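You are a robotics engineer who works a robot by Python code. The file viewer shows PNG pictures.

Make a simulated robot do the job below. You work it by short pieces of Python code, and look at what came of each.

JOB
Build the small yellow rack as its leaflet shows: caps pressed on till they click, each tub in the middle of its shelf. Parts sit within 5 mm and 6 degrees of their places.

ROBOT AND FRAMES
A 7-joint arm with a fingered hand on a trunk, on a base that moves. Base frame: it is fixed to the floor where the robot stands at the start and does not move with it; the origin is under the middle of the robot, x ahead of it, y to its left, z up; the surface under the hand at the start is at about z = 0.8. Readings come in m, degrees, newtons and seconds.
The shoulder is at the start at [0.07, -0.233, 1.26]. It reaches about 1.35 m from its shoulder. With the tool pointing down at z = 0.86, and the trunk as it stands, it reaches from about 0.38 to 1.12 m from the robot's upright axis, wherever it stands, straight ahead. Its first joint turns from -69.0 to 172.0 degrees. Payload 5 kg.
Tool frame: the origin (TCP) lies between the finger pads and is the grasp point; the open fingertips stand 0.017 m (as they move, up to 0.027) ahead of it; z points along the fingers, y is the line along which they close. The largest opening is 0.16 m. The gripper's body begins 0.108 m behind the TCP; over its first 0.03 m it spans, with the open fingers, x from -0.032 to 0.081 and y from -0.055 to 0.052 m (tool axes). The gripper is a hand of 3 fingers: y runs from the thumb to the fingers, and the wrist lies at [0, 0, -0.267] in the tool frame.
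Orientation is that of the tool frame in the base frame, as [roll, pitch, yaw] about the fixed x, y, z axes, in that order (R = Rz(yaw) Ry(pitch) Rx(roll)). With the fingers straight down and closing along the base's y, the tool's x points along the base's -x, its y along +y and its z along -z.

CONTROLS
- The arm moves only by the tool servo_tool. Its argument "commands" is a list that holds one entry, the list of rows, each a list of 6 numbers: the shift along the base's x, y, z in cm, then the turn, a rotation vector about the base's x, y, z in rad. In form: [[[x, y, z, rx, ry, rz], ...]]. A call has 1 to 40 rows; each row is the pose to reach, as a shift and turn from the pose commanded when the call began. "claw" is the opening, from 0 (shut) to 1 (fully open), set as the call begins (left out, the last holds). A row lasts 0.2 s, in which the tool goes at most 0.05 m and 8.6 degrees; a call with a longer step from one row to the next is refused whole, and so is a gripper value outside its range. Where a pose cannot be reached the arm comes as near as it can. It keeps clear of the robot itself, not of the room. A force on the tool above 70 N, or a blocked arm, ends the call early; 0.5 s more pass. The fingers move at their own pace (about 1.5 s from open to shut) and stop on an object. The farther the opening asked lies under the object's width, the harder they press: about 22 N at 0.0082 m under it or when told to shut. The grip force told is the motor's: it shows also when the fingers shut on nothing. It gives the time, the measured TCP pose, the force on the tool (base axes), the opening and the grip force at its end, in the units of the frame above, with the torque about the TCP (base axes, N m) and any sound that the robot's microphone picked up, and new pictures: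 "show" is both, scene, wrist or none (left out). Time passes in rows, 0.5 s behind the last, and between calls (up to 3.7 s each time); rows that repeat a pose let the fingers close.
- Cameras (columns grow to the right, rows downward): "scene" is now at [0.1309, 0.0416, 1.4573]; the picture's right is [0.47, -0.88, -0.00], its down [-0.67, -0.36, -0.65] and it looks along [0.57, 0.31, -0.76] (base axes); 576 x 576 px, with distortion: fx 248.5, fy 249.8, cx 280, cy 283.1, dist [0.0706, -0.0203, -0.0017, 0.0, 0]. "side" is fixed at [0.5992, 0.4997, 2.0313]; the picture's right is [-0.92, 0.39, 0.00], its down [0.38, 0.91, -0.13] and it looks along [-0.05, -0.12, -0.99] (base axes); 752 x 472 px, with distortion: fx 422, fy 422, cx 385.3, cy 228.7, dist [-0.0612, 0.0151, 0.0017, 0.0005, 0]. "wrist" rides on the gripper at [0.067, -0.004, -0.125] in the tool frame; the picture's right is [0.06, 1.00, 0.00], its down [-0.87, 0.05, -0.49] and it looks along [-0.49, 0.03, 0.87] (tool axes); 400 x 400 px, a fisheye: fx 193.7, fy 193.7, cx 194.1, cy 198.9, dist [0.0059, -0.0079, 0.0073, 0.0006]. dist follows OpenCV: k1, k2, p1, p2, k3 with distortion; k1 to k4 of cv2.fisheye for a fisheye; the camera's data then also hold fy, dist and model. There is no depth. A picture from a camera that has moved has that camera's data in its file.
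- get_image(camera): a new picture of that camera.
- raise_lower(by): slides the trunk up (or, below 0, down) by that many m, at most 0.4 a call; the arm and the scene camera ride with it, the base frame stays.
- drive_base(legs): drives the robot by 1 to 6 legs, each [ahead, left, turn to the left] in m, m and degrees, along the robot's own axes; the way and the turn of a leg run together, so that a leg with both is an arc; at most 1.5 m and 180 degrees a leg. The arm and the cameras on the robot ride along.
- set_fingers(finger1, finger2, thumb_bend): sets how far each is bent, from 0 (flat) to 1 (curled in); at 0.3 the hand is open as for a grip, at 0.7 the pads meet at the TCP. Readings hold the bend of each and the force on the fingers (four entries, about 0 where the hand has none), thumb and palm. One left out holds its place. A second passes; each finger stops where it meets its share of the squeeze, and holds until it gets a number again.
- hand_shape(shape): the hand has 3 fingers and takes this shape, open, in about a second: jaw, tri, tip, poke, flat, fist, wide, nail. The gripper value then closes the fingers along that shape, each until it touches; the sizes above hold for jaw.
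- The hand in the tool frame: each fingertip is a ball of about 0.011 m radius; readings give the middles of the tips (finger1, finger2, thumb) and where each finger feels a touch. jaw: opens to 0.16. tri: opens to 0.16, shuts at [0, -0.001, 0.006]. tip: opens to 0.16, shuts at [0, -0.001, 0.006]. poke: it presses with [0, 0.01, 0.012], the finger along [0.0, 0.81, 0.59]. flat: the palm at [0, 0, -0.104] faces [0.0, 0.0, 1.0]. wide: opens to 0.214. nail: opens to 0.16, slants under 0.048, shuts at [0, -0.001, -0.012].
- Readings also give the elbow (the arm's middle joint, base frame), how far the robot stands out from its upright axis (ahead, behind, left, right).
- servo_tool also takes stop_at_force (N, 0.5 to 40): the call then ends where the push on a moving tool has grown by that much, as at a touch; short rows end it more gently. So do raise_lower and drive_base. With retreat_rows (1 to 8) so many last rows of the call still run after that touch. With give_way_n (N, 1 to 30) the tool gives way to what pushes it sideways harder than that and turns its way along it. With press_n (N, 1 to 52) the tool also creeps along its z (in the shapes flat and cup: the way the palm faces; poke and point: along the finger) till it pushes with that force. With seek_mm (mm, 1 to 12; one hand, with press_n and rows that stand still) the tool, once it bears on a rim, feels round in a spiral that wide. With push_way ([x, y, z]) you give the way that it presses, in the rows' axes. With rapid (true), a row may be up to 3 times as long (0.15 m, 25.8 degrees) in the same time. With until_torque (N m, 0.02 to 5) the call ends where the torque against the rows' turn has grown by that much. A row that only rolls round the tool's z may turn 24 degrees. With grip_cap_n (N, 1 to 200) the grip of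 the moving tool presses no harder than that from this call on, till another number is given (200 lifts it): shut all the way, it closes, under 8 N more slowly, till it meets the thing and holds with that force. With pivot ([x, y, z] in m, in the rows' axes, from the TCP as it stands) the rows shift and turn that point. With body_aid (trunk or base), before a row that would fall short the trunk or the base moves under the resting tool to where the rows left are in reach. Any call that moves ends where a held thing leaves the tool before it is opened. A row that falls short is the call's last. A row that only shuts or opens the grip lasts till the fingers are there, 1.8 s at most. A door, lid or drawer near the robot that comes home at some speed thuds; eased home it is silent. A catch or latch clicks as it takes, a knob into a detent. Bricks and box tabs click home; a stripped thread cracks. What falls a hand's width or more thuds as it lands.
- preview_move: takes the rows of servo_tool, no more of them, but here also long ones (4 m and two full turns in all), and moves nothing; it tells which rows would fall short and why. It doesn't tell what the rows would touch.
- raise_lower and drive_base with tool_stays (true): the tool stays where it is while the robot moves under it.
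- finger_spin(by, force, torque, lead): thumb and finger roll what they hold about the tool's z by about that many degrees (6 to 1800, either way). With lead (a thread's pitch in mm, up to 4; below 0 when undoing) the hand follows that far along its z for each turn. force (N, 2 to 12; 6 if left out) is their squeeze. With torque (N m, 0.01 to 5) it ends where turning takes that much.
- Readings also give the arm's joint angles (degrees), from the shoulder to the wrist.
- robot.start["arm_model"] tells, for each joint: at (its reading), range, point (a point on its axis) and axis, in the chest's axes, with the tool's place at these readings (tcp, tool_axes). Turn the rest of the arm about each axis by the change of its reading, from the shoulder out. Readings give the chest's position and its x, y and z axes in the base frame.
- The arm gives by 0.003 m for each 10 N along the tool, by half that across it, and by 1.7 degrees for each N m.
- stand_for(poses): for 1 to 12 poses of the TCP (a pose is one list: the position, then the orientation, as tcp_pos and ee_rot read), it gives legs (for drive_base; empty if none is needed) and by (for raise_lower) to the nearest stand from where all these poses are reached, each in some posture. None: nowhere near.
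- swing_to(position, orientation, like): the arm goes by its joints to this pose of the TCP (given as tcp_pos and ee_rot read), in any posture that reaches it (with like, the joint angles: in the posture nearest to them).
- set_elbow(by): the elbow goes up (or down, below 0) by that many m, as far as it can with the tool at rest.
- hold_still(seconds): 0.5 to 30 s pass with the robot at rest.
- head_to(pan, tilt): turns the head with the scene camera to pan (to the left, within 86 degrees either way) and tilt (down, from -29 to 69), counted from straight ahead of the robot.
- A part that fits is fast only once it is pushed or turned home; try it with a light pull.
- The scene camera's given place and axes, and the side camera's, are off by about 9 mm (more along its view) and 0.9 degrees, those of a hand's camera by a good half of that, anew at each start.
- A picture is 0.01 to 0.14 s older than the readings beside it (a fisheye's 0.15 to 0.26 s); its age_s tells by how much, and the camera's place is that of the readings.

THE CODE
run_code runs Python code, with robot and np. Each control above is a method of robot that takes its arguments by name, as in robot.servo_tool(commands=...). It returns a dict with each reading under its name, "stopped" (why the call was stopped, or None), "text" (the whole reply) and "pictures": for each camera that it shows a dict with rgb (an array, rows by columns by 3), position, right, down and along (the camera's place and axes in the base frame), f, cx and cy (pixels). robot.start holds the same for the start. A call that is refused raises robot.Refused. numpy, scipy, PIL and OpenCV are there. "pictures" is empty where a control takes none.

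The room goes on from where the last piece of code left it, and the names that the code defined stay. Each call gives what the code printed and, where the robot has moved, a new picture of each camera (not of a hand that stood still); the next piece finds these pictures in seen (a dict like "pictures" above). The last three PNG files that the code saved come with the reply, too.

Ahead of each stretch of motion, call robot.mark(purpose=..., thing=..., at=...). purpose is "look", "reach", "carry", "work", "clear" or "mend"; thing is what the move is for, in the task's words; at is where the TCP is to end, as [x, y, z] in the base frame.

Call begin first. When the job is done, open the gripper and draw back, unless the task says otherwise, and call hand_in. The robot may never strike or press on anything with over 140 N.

Request:
begin()

```text
The code runs in /workdir/runs/start0.
time_s: 0.0
tcp_pos: [0.4074, 0.4251, 1.1323]
ee_rot: [-180.0, 0.0, 179.9]
wrist_force: [-0.1, 0.9, -0.5]
torque: [0.01, -0.01, -0.01]
width: 0.1598
grip_force: 0.1
shape: jaw
bend: [0.3, 0.3, 0.3]
finger forces: [0.0, 0.1, 0.0, 0.1, 0.1, 0.0]
fingertips: [[0.0143, 0.0889, 0.0074], [-0.0154, 0.0892, 0.0072], [-0.0006, -0.0919, 0.0042]]
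joint angles: [118.9, -21.4, -83.3, 93.4, -83.7, 26.3, 117.9]
elbow: [0.5135, 0.0078, 1.5102]
trunk travel left (down, up): [-0.65, 0.29]
robot x, y, heading: [0.0007, 0.0012, -0.1]
stands out: [0.617, 0.28, 0.527, 0.322]
chest position: [0.0053, 0.0008, 1.2592]
chest axes: [[1.0, 0.0, -0.0036], [0.0, 1.0, -0.0006], [0.0036, 0.0006, 1.0]]
head pan, tilt: [28.3, 49.4]
at 0 s; pictures: scene, wrist, side
```

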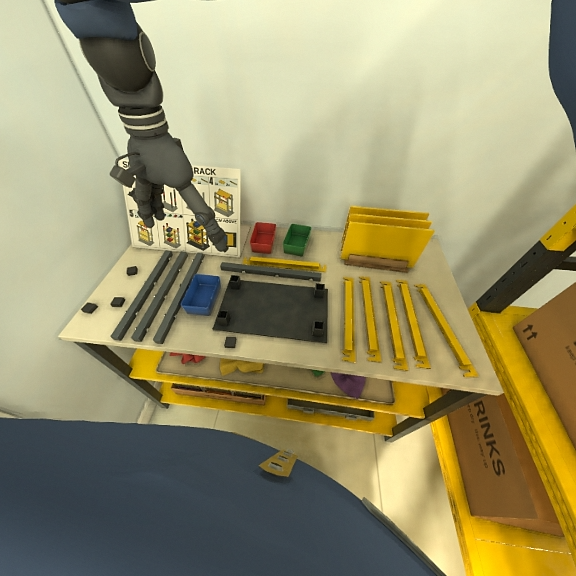

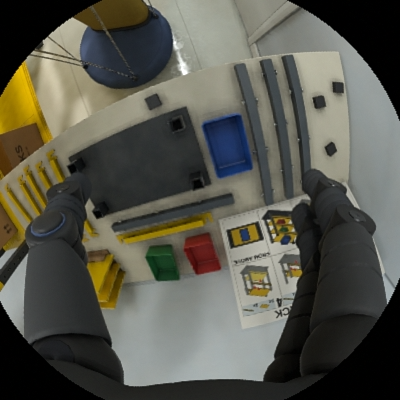

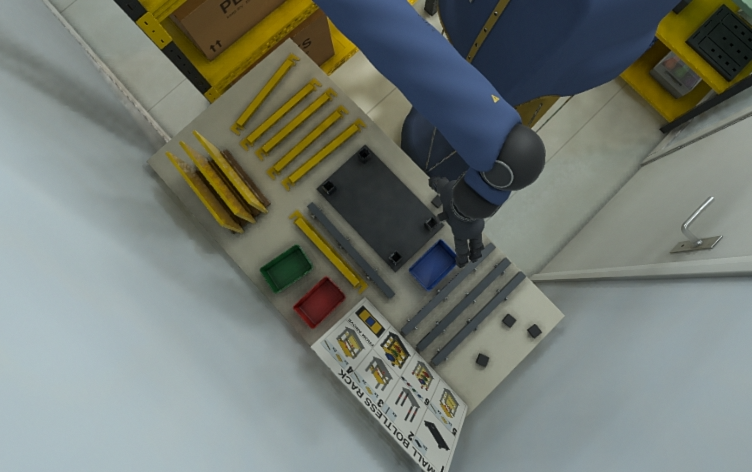

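```python
import numpy as np, cv2
from PIL import Image
print(robot.start.keys())
for k,v in robot.start.items():
    if k not in('pictures','text'): print(k, v)
for k,p in robot.start['pictures'].items():
    print(k,{a:(b if a!='rgb' else b.shape) for a,b in p.items()})
def crop(img,box,s,name):
    im=Image.fromarray(img).crop(box); im=im.resize((im.width*s,im.height*s),Image.LANCZOS); im.save(name); return im
P=robot.start['pictures']
im=Image.fromarray(P['side']['rgb']).crop((290,280,490,472)).resize((1200,1152),Image.LANCZOS).rotate(-135-0,expand=True,resample=Image.BICUBIC); im.save('a.png')
crop(P['scene']['rgb'],(50,140,290,370),5,'b.png')
crop(P['scene']['rgb'],(270,180,510,400),5,'c.png')
import os; print(os.listdir('.'))
```

```text
dict_keys(['stopped', 'text', 'time_s', 'tcp_pos', 'ee_rot', 'wrist_force', 'torque', 'width', 'grip_force', 'shape', 'bend', 'finger forces', 'fingertips', 'joint angles', 'elbow', 'trunk travel left (down, up)', 'robot x, y, heading', 'stands out', 'chest position', 'chest axes', 'head pan, tilt', 'pictures', 'arm_model'])
stopped None
time_s 0.0
tcp_pos [0.4074, 0.4251, 1.1323]
ee_rot [-180.0, 0.0, 179.9]
wrist_force [-0.1, 0.9, -0.5]
torque [0.01, -0.01, -0.01]
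width 0.1598
grip_force 0.1
shape jaw
bend [0.3, 0.3, 0.3]
finger forces [0.0, 0.1, 0.0, 0.1, 0.1, 0.0]
fingertips [[0.0143, 0.0889, 0.0074], [-0.0154, 0.0892, 0.0072], [-0.0006, -0.0919, 0.0042]]
joint angles [118.9, -21.4, -83.3, 93.4, -83.7, 26.3, 117.9]
elbow [0.5135, 0.0078, 1.5102]
trunk travel left (down, up) [-0.65, 0.29]
robot x, y, heading [0.0007, 0.0012, -0.1]
stands out [0.617, 0.28, 0.527, 0.322]
chest position [0.0053, 0.0008, 1.2592]
chest axes [[1.0, 0.0, -0.0036], [0.0, 1.0, -0.0006], [0.0036, 0.0006, 1.0]]
head pan, tilt [28.3, 49.4]
arm_model {'at': [118.93, -21.37, -83.26, 93.44, -83.71, 26.32, 117.88], 'range': [[-66.0, 170.0], [-23.0, 147.0], [-147.0, 147.0], [2.0, 144.0], [-84.0, 84.0], [-115.0, 115.0], [-172.0, 172.0]], 'point': [[0.0654, -0.146, 0.0007], [0.0654, -0.2339, 0.0006], [0.2025, -0.1726, 0.0771], [0.5081, 0.0054, 0.2527], [0.3591, 0.4036, 0.2271], [0.3966, 0.4231, 0.1428], [0.3969, 0.4232, 0.0878]], 'axis': [[0.0, -1.0, -0.0006], [0.487, 0.0005, -0.8734], [0.8133, 0.3642, 0.4537], [-0.4462, -0.1098, 0.8881], [0.7895, 0.419, 0.4485], [-0.4677, 0.8839, -0.0023], [0.0062, 0.0006, -1.0]], 'slides': [False, False, False, False, False, False, False], 'tcp': [0.3982, 0.4233, -0.1239], 'tool_axes': [[-1.0, -0.0001, -0.0062], [-0.0001, 1.0, 0.0006], [0.0062, 0.0006, -1.0]]}
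scene {'position': array([0.1309, 0.0416, 1.4573]), 'right': array([ 0.4742, -0.8804, -0.0012]), 'down': array([-0.6709, -0.3604, -0.6481]), 'along': array([ 0.5702,  0.3081, -0.7615]), 'f': 248.5, 'cx': 280.0, 'cy': 283.1, 'fy': 249.8, 'dist': array([ 0.0706, -0.0203, -0.0017,  0.    ,  0.    ]), 'model': 'radial', 'age_s': 0.031, 'rgb': (576, 576, 3)}
wrist {'position': array([0.3388, 0.4205, 1.2553]), 'right': array([-0.0631,  0.9981,  0.0015]), 'down': array([0.87  , 0.0542, 0.4902]), 'along': array([ 0.4892,  0.0323, -0.8716]), 'f': 193.7, 'cx': 194.1, 'cy': 198.9, 'fy': 193.7, 'dist': array([ 0.0059, -0.0079,  0.0073,  0.0006]), 'model': 'fisheye', 'age_s': 0.193, 'rgb': (400, 400, 3)}
side {'position': array([0.5992, 0.4997, 2.0313]), 'right': array([-0.9221,  0.387 ,  0.    ]), 'down': array([ 0.3836,  0.914 , -0.1321]), 'along': array([-0.0511, -0.1218, -0.9912]), 'f': 422.0, 'cx': 385.3, 'cy': 228.7, 'fy': 422.0, 'dist': array([-0.0612,  0.0151,  0.0017,  0.0005,  0.    ]), 'model': 'radial', 'age_s': 0.031, 'rgb': (472, 752, 3)}
['now.json', '.link', '.new', 'a.png', '.mark', 'c.png', '.shown', 'printed.txt', 'pics', 'b.png']
at 0 s; pictures: a.png, b.png, c.png
```

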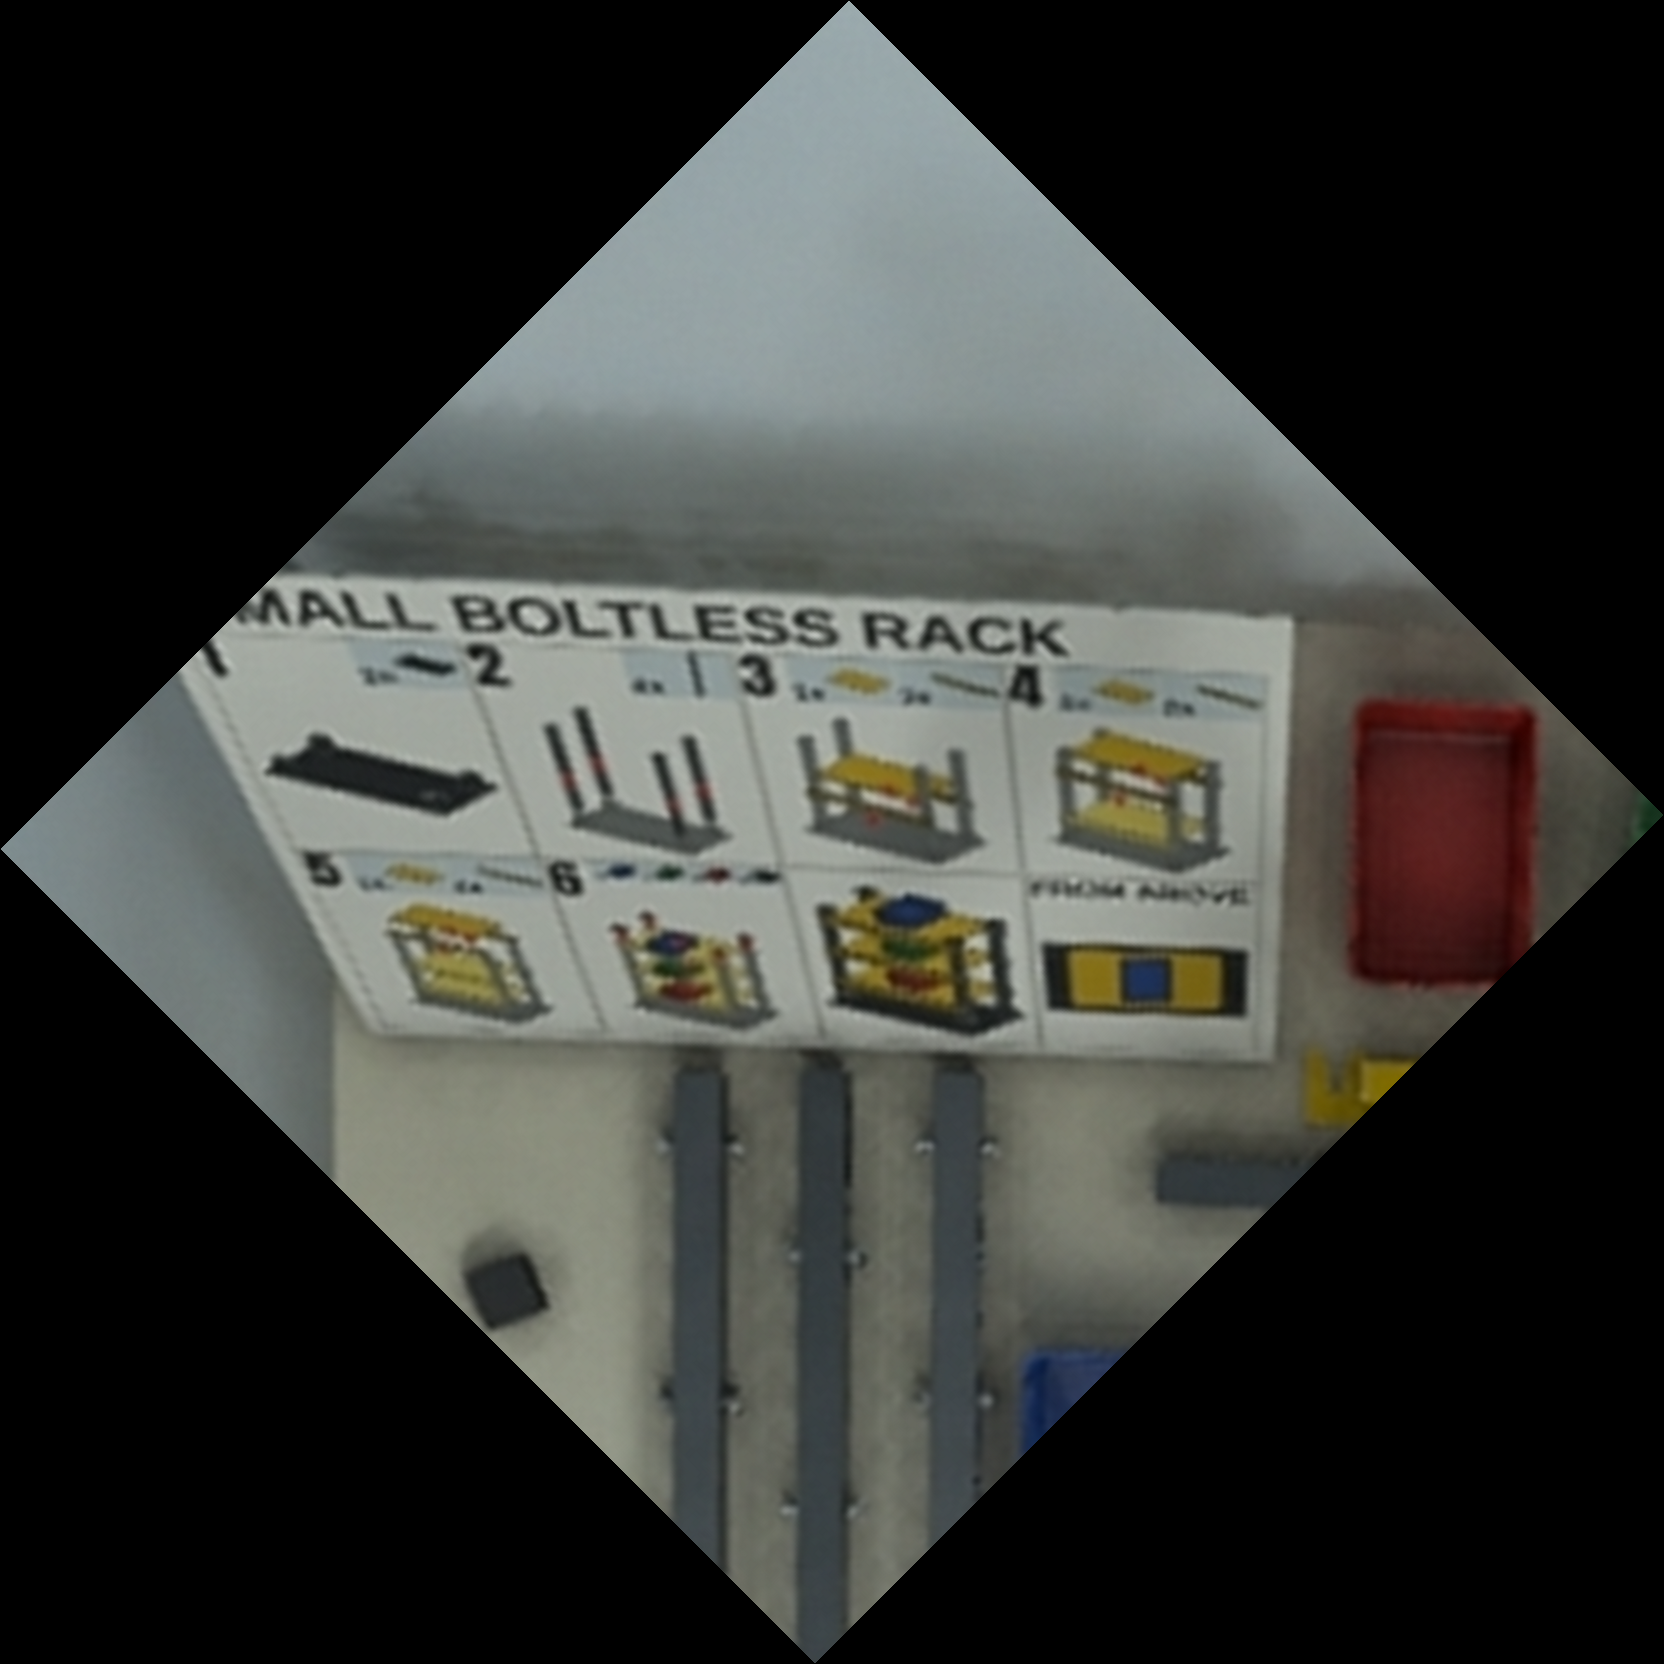

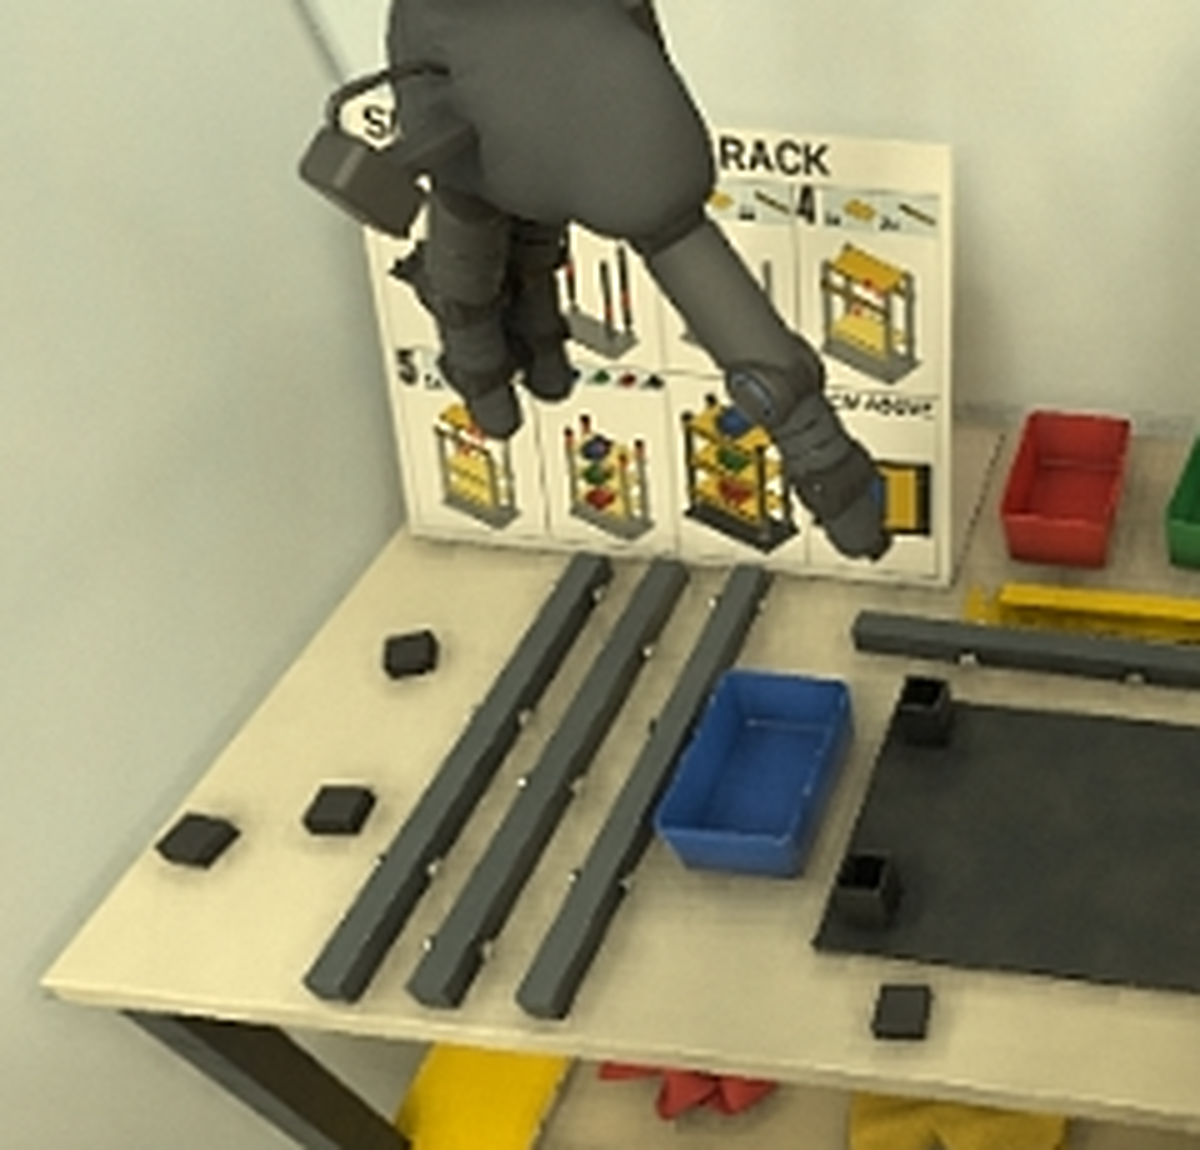

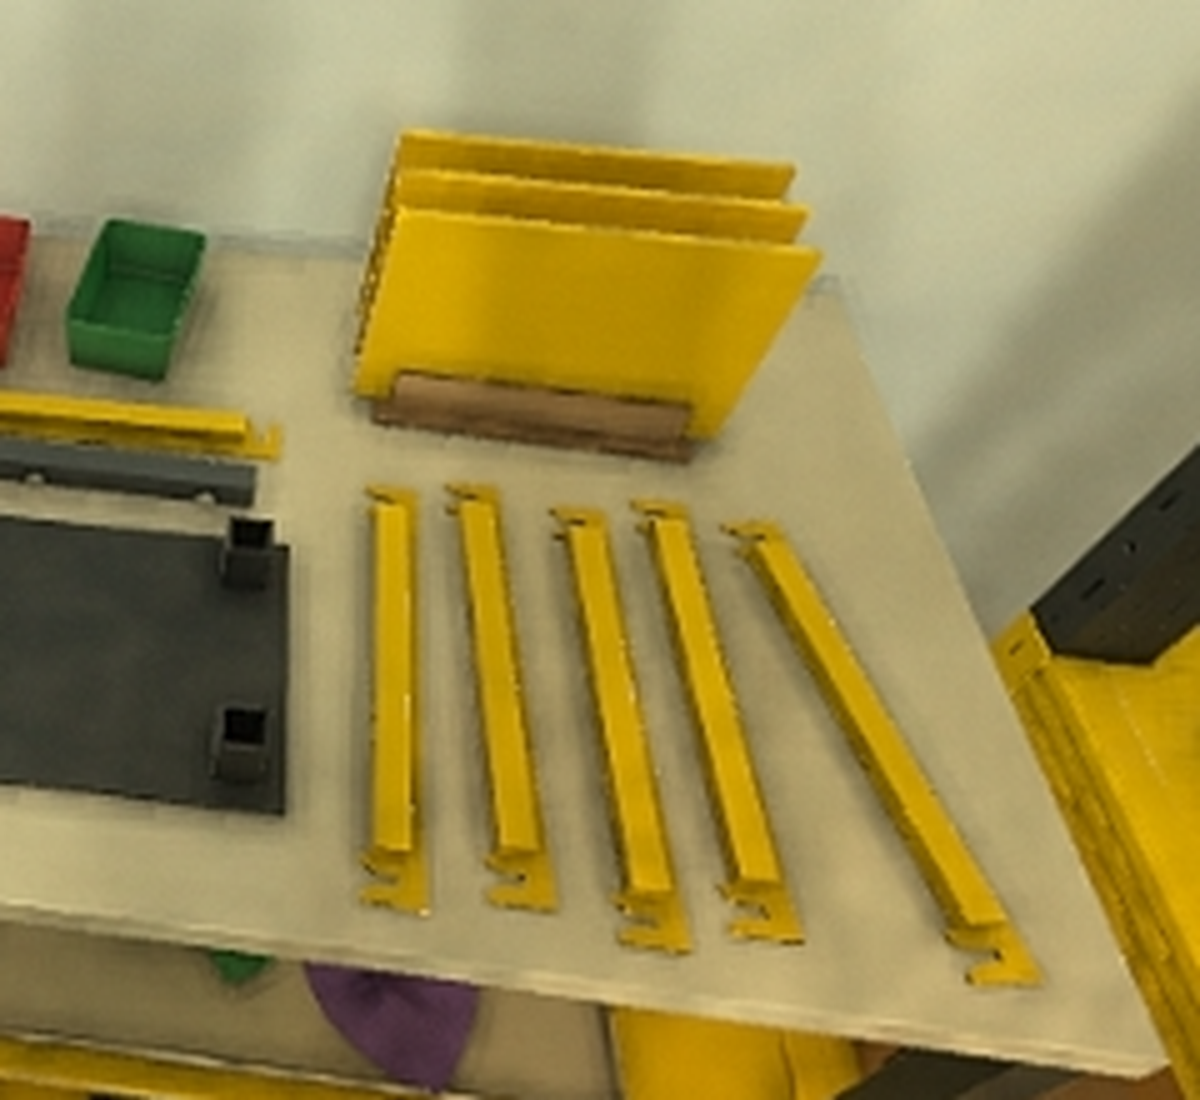

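```python
from scipy.spatial.transform import Rotation as Rot
from scipy.optimize import least_squares
import copy, pickle
def getimg(cam,n=1):
    acc=None
    for i in range(n):
        r=robot.get_image(camera=cam); p=r['pictures'][cam]
        a=p['rgb'].astype(np.float32); acc=a if acc is None else acc+a
    p=dict(p); p['rgb']=np.clip(acc/n+0.5,0,255).astype(np.uint8); p['f32']=acc/n; p['cam']=cam
    return p
def camR(p):
    R=np.array([p['right'],p['down'],p['along']],float)
    u,s,vt=np.linalg.svd(R); return u@vt
def proj(p,X):
    X=np.asarray(X,float); sh=X.shape[:-1]; X=X.reshape(-1,3)
    c=(X-p['position'])@camR(p).T; d=p['dist']
    if p['model']=='fisheye':
        r=np.hypot(c[:,0],c[:,1]); th=np.arctan2(r,c[:,2])
        td=th*(1+d[0]*th**2+d[1]*th**4+d[2]*th**6+d[3]*th**8)
        x=c[:,0]/np.maximum(r,1e-12)*td; y=c[:,1]/np.maximum(r,1e-12)*td
    else:
        a=c[:,0]/c[:,2]; b=c[:,1]/c[:,2]; r2=a*a+b*b
        k=1+d[0]*r2+d[1]*r2**2+d[4]*r2**3
        x=a*k+2*d[2]*a*b+d[3]*(r2+2*a*a); y=b*k+d[2]*(r2+2*b*b)+2*d[3]*a*b
    return np.stack([p['f']*x+p['cx'],p['fy']*y+p['cy']],-1).reshape(sh+(2,))
def ray(p,uv):
    uv=np.asarray(uv,float).reshape(-1,2); d=p['dist']
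    x=(uv[:,0]-p['cx'])/p['f']; y=(uv[:,1]-p['cy'])/p['fy']
    if p['model']=='fisheye':
        td=np.hypot(x,y); th=td.copy()
        for i in range(20): th=td/(1+d[0]*th**2+d[1]*th**4+d[2]*th**6+d[3]*th**8)
        c=np.stack([x/td*np.sin(th),y/td*np.sin(th),np.cos(th)],-1)
    else:
        a=x.copy();b=y.copy()
        for i in range(30):
            r2=a*a+b*b;k=1+d[0]*r2+d[1]*r2**2+d[4]*r2**3
            a,b=(x-2*d[2]*a*b-d[3]*(r2+2*a*a))/k,(y-d[2]*(r2+2*b*b)-2*d[3]*a*b)/k
        c=np.stack([a,b,np.ones_like(a)],-1); c/=np.linalg.norm(c,axis=1,keepdims=True)
    return c@camR(p)
def onz(p,uv,z):
    r=ray(p,uv); t=(z-p['position'][2])/r[:,2]; return p['position']+r*t[:,None]
def tri(obs):
    A=np.zeros((3,3));b=np.zeros(3)
    for p,uv in obs:
        r=ray(p,uv)[0]; M=np.eye(3)-np.outer(r,r); A+=M; b+=M@p['position']
    X=np.linalg.solve(A,b); return X,[np.round(proj(p,X)-uv,2) for p,uv in obs]
def planeview(p,o,ex,ey,w,h,res,interp=cv2.INTER_CUBIC):
    i,j=np.meshgrid(np.arange(w),np.arange(h))
    X=np.asarray(o)+i[...,None]*res*np.asarray(ex)+j[...,None]*res*np.asarray(ey)
    uv=proj(p,X).astype(np.float32)
    return cv2.remap(p['rgb'],uv[...,0],uv[...,1],interp)
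def save(a,name): Image.fromarray(np.clip(a,0,255).astype(np.uint8)).save(name)
def gam(a,g): return (255*(np.clip(a,0,255)/255.)**g).astype(np.uint8)
S0=getimg('scene',8); D0=getimg('side',8); W0=getimg('wrist',8)
np.set_printoptions(precision=4,suppress=True,linewidth=160)
# table corners
print(tri([(S0,(58.5,336.5)),(D0,(564,315))]))
print(tri([(S0,(503,393)),(D0,(290,38))]))
print(tri([(S0,(239.5,256.5)),(D0,(365,298))]))
print(tri([(S0,(240,168.5)),(D0,(310.5,347))]))
save(cv2.resize(D0['rgb'][20:440,130:580],None,fx=3,fy=3,interpolation=cv2.INTER_CUBIC),'a.png')
save(cv2.resize(W0['rgb'],None,fx=3,fy=3,interpolation=cv2.INTER_CUBIC),'b.png')
```

```text
(array([0.1502, 0.7846, 0.7843]), [array([-0.14,  0.03]), array([-0.11, -0.  ])])
(array([ 0.5783, -0.3443,  0.7886]), [array([-0.39, -0.04]), array([-0.11, -0.21])])
(array([0.6691, 0.5105, 0.7954]), [array([-0.42,  0.08]), array([-0.5 , -0.23])])
(array([0.8096, 0.562 , 1.0576]), [array([-0.32,  0.06]), array([-0.43, -0.22])])
at 0 s; pictures: a.png, b.png
```

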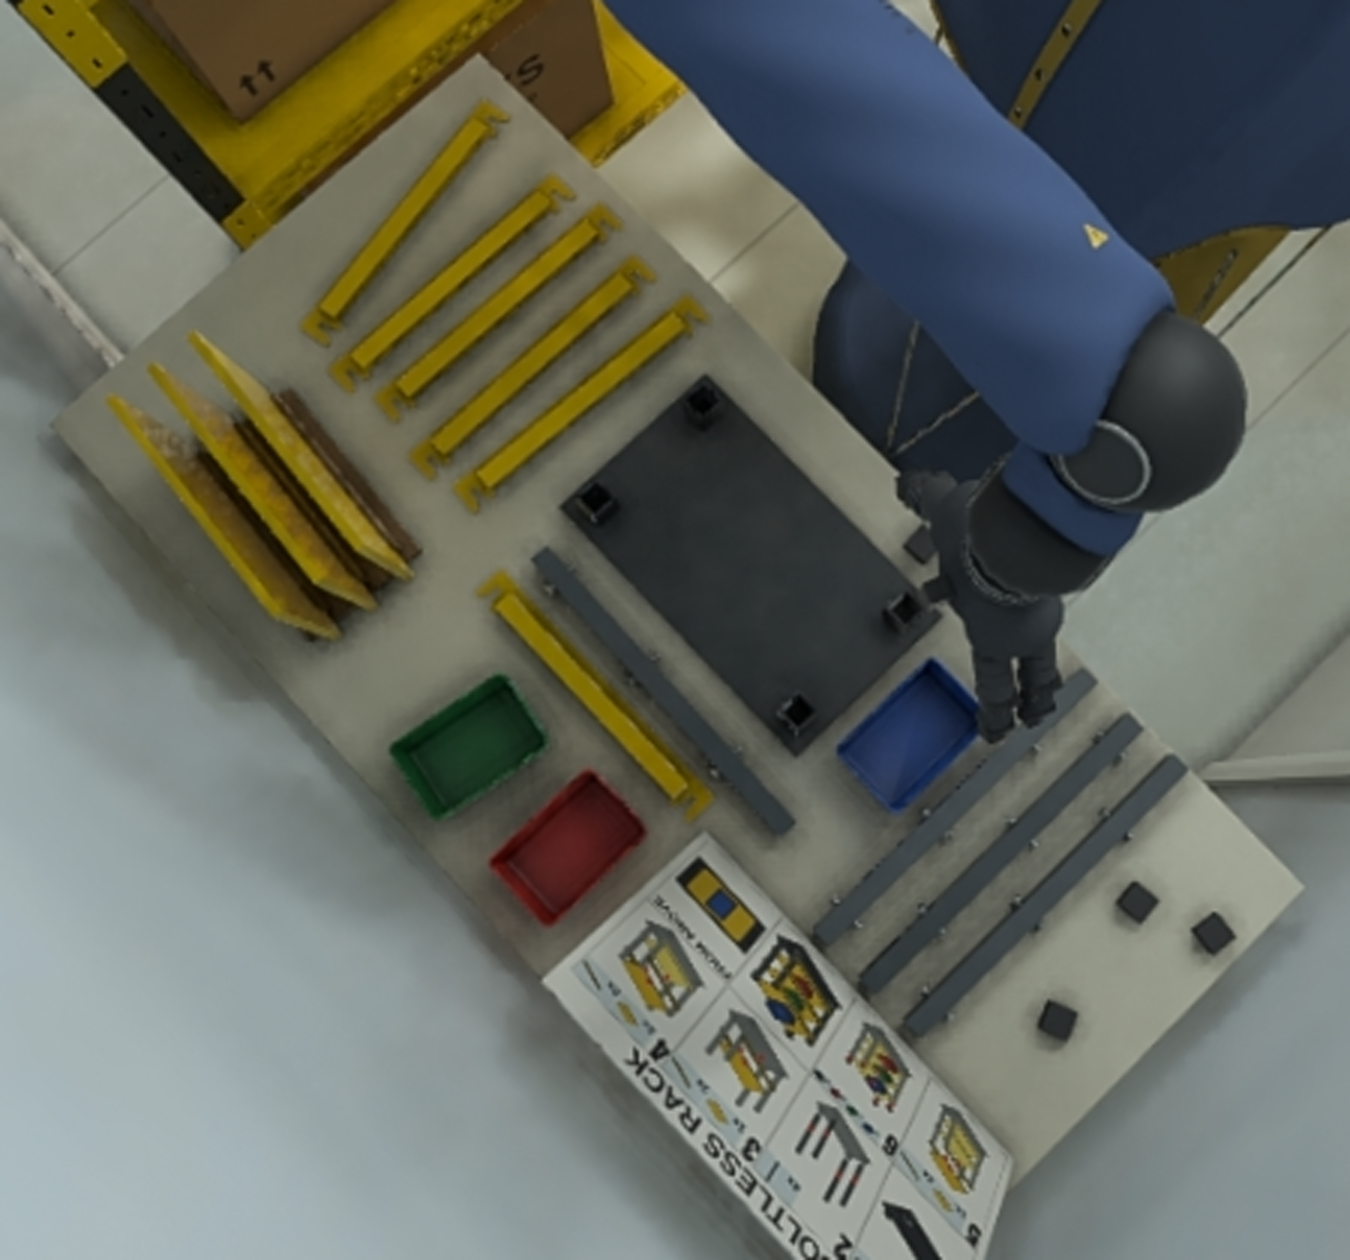

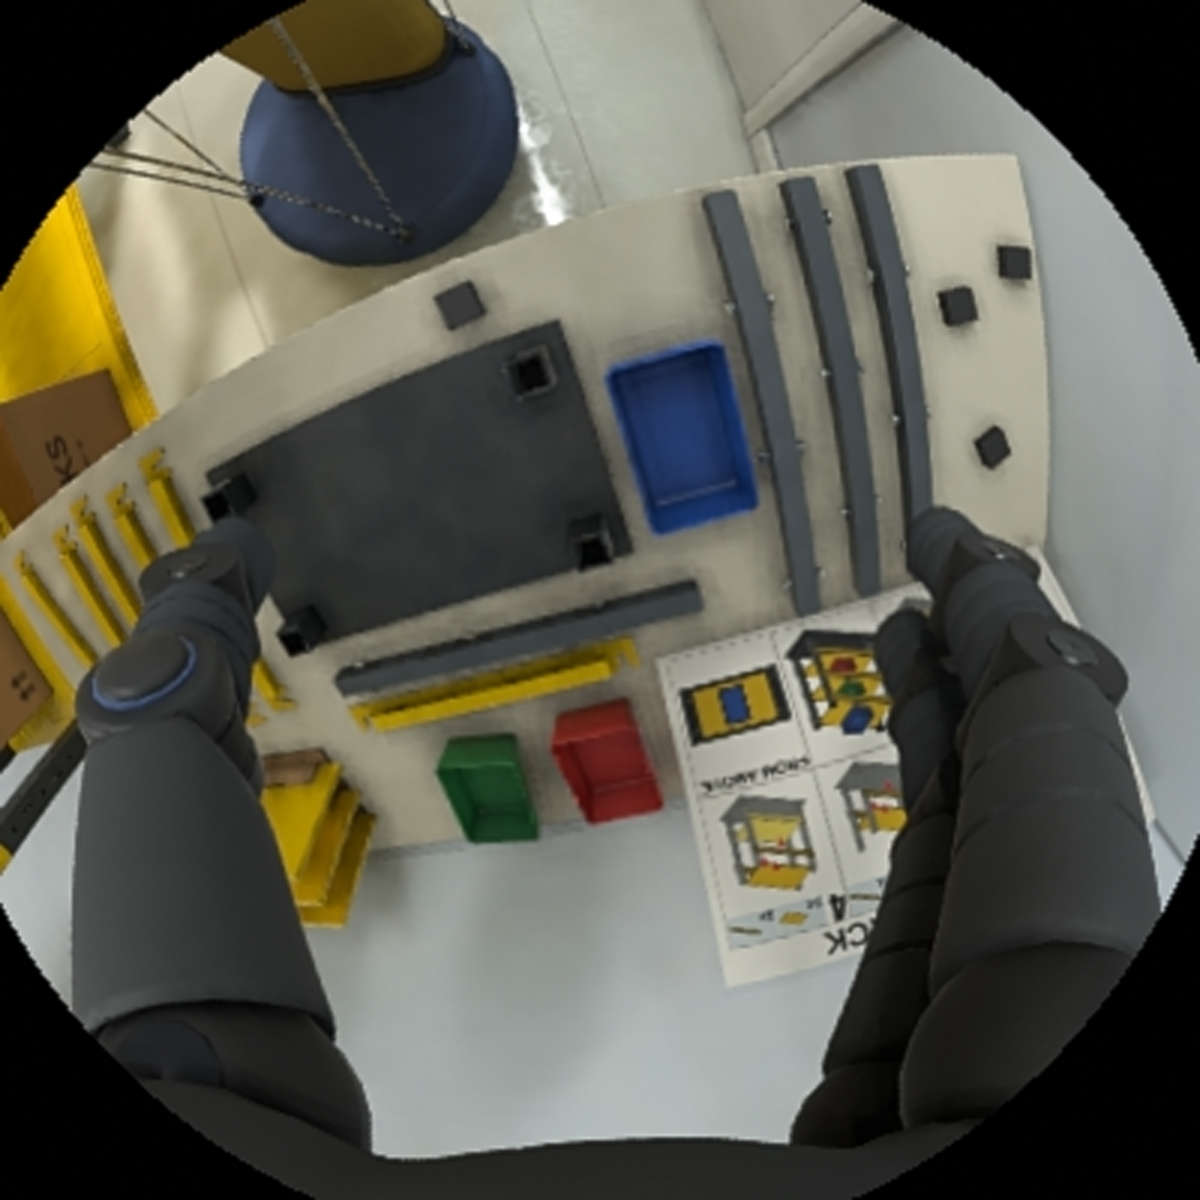

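```python
TH=np.radians(20.8)
U=np.array([np.cos(TH),np.sin(TH),0]); V=np.array([-np.sin(TH),np.cos(TH),0]); Z=np.array([0,0,1.])
def T2B(u,v,z): return u*U+v*V+z*Z
def B2T(X): X=np.asarray(X); return np.stack([X@U,X@V,X[...,2]],-1)
from PIL import ImageDraw
def top(p,z,u0,u1,v0,v1,res,grid=0.05,g=1.0):
    # picture: right = -v, down = -u
    w=int((v1-v0)/res);h=int((u1-u0)/res)
    a=planeview(p,T2B(u1,v1,z),-V,-U,w,h,res)
    if g!=1: a=gam(a,g)
    im=Image.fromarray(a); d=ImageDraw.Draw(im)
    if grid:
        us=np.arange(np.ceil(u0/grid),u1/grid)*grid; vs=np.arange(np.ceil(v0/grid),v1/grid)*grid
        for u in us:
            d.text((2,(u1-u)/res-5),'%.3f'%u,fill=(255,0,255))
            for v in vs:
                x=(v1-v)/res;y=(u1-u)/res; d.line((x-3,y,x+3,y),fill=(255,0,255)); d.line((x,y-3,x,y+3),fill=(255,0,255))
        for v in vs: d.text(((v1-v)/res-12,2),'%.3f'%v,fill=(255,0,255))
    return np.array(im)
save(top(D0,0.79,0.35,1.08,-0.6,0.75,0.0008,g=0.8),'a.png')
save(top(S0,0.79,0.35,1.08,-0.6,0.75,0.0008),'b.png')
o=np.array([0.8096,0.562,1.0576]); b=np.array([0.6691,0.5105,0.7954]); ey=(b-o)/np.linalg.norm(b-o)
ims=[planeview(p,o+V*0.46-ey*0.01,-V,ey,1200,800,0.0004) for p in (D0,S0)]
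save(np.vstack(ims),'c.png')
```

```text
at 0 s; pictures: a.png, b.png, c.png
```

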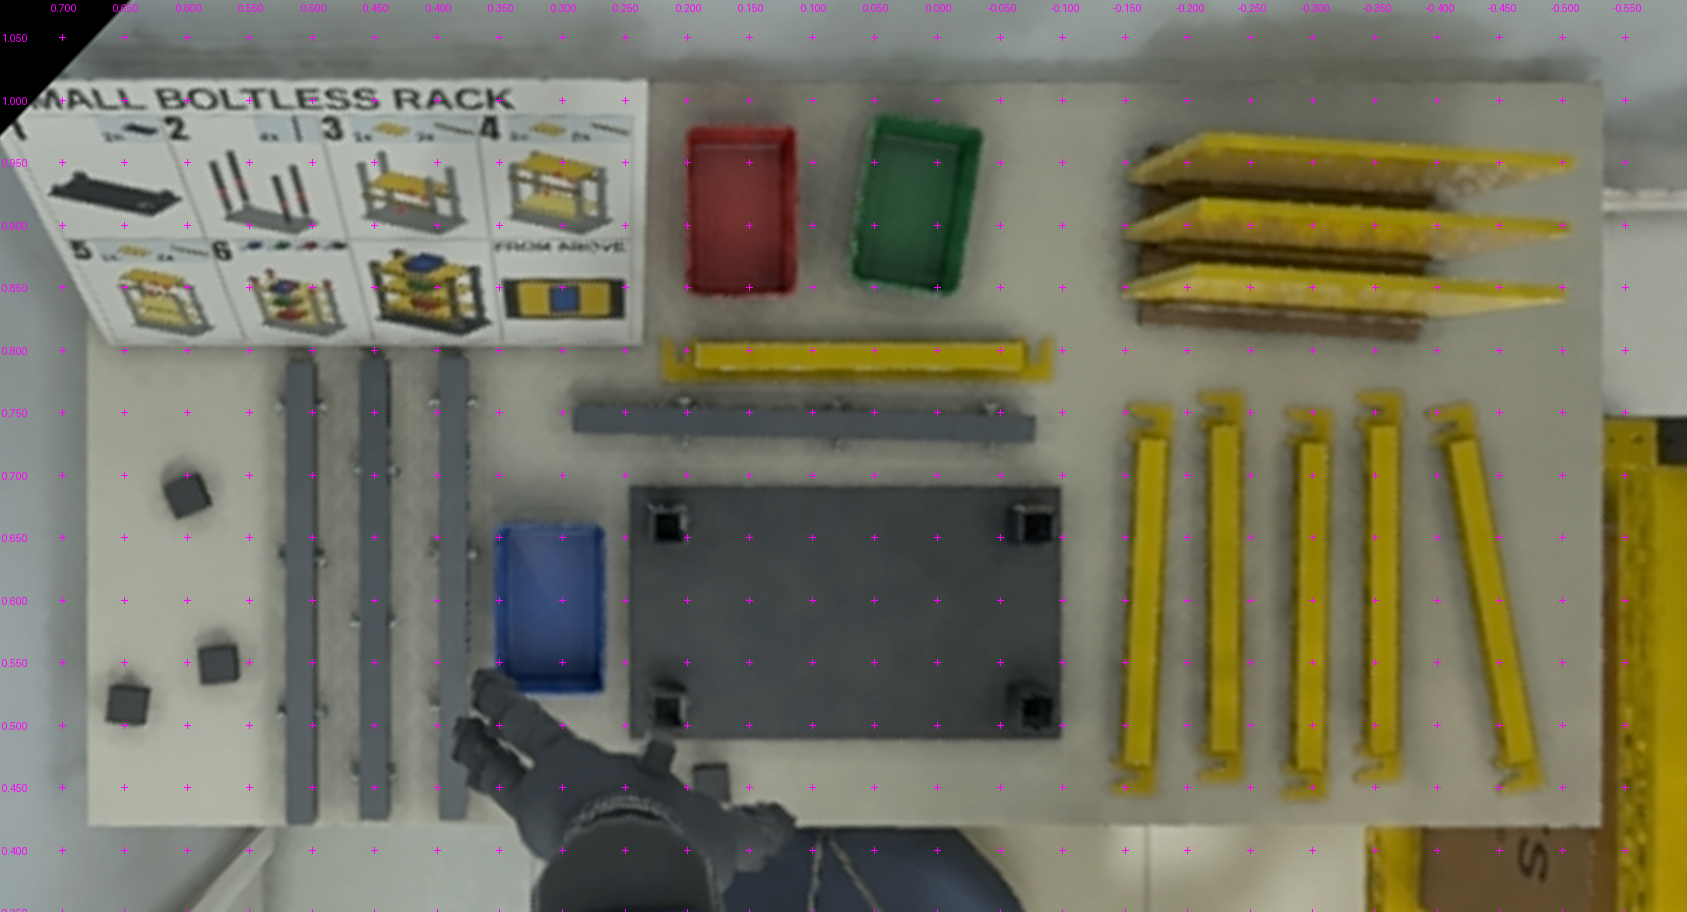

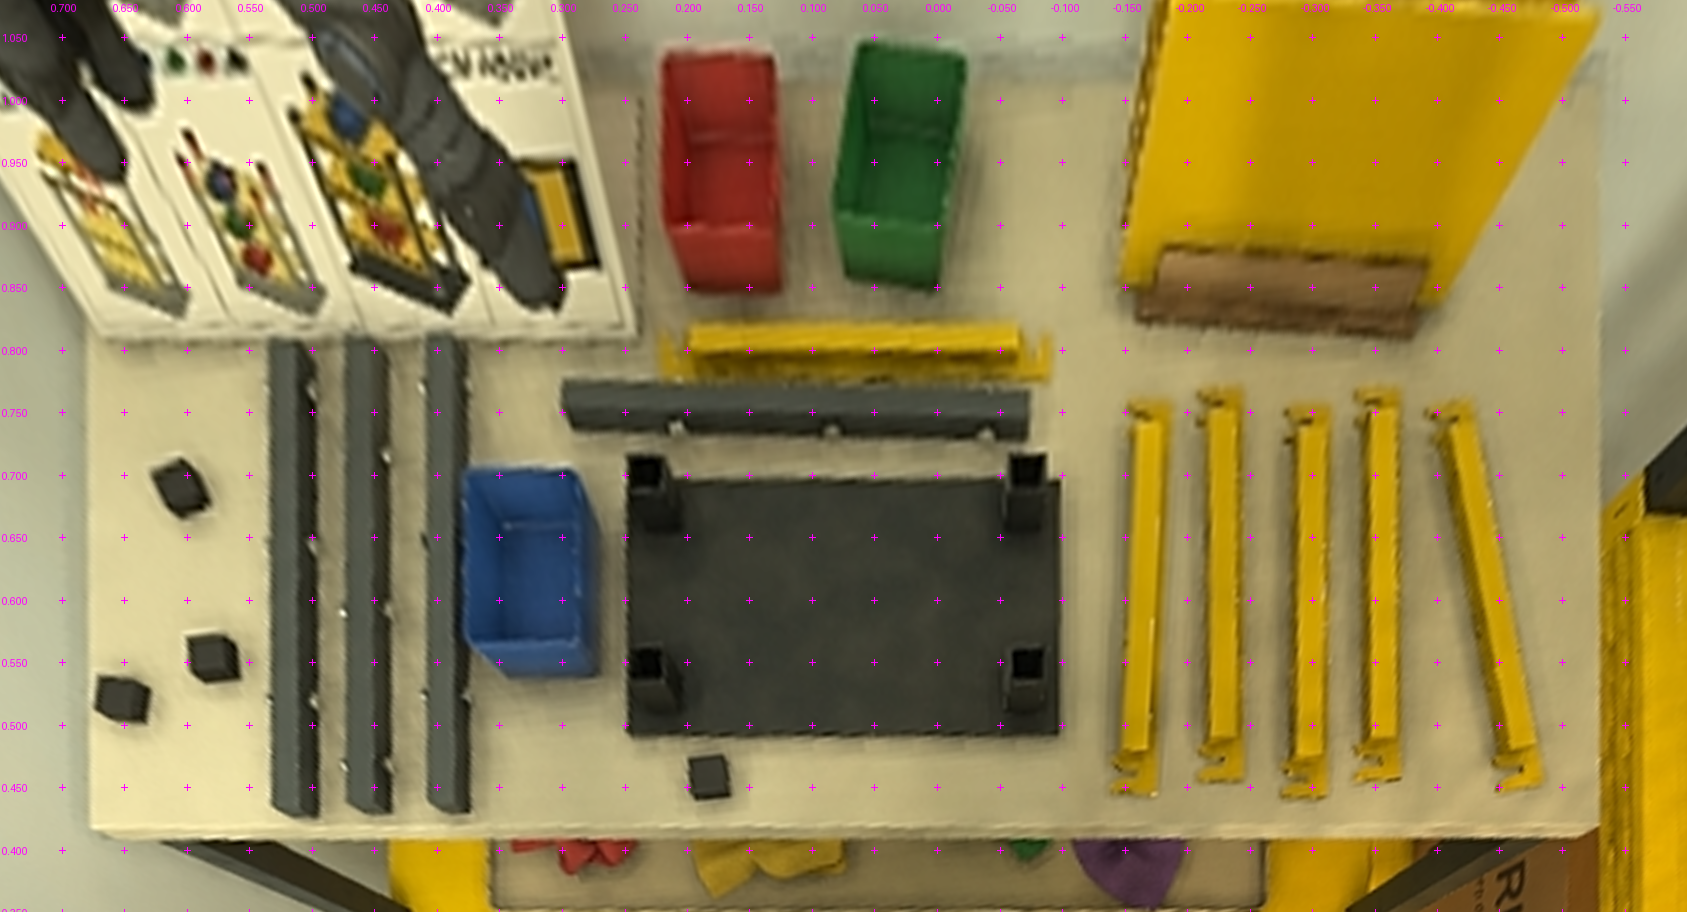

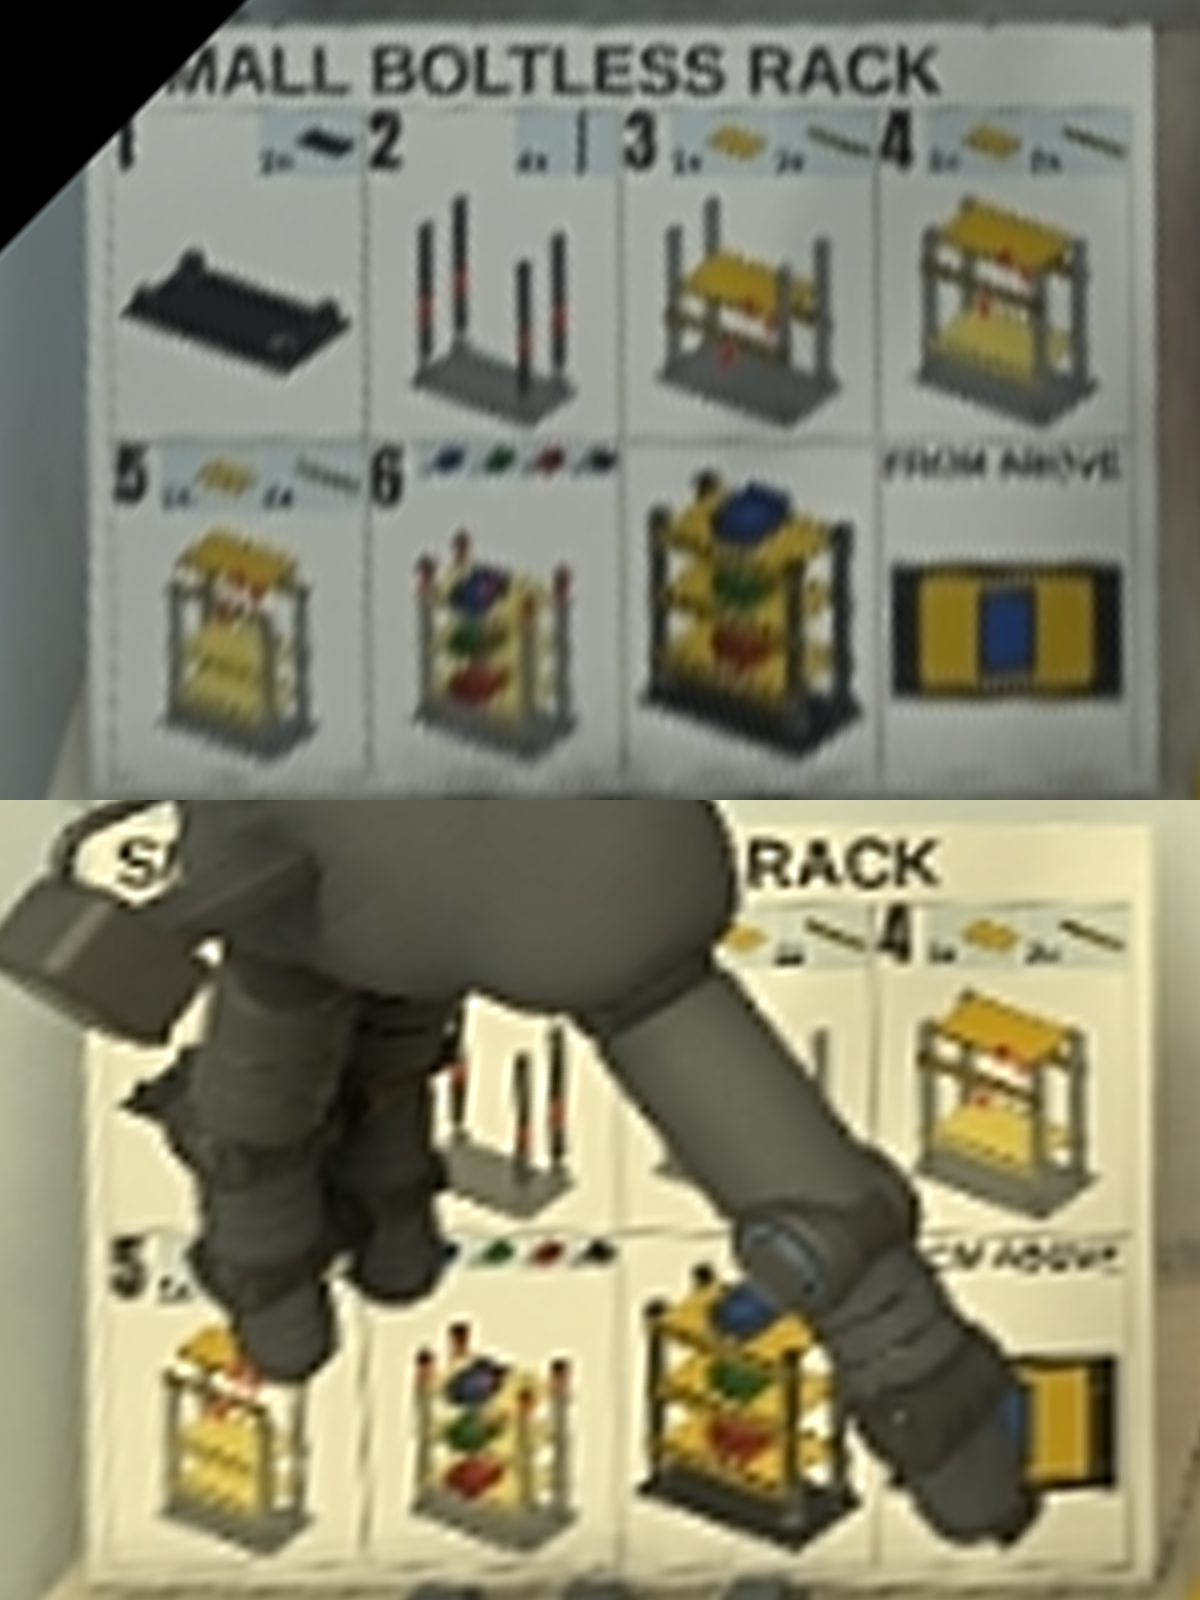

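```python
def zoom(p,box,s,g=1.0,tick=10):
    x0,y0,x1,y1=[int(b) for b in box]
    a=p['rgb']
    M=np.array([[s,0,(-x0+0.5)*s-0.5],[0,s,(-y0+0.5)*s-0.5]],float)
    a=cv2.warpAffine(a,M,(int((x1-x0)*s),int((y1-y0)*s)),flags=cv2.INTER_CUBIC)
    if g!=1:a=gam(a,g)
    im=Image.fromarray(a);d=ImageDraw.Draw(im)
    if tick:
        for x in range((x0//tick+1)*tick,x1,tick):
            X=(x-x0+0.5)*s-0.5; d.line((X,0,X,6),fill=(255,0,255)); d.text((X-8,7),str(x),fill=(255,0,255))
        for y in range((y0//tick+1)*tick,y1,tick):
            Y=(y-y0+0.5)*s-0.5; d.line((0,Y,6,Y),fill=(255,0,255)); d.text((8,Y-5),str(y),fill=(255,0,255))
    return np.array(im)
save(zoom(S0,(396,150,576,576),3,0.8,20),'a.png')
save(zoom(D0,(60,0,420,200),4,0.7,20),'b.png')
save(zoom(D0,(450,0,752,400),3,0.7,20),'c.png')
```

```text
at 0 s; pictures: a.png, b.png, c.png
```

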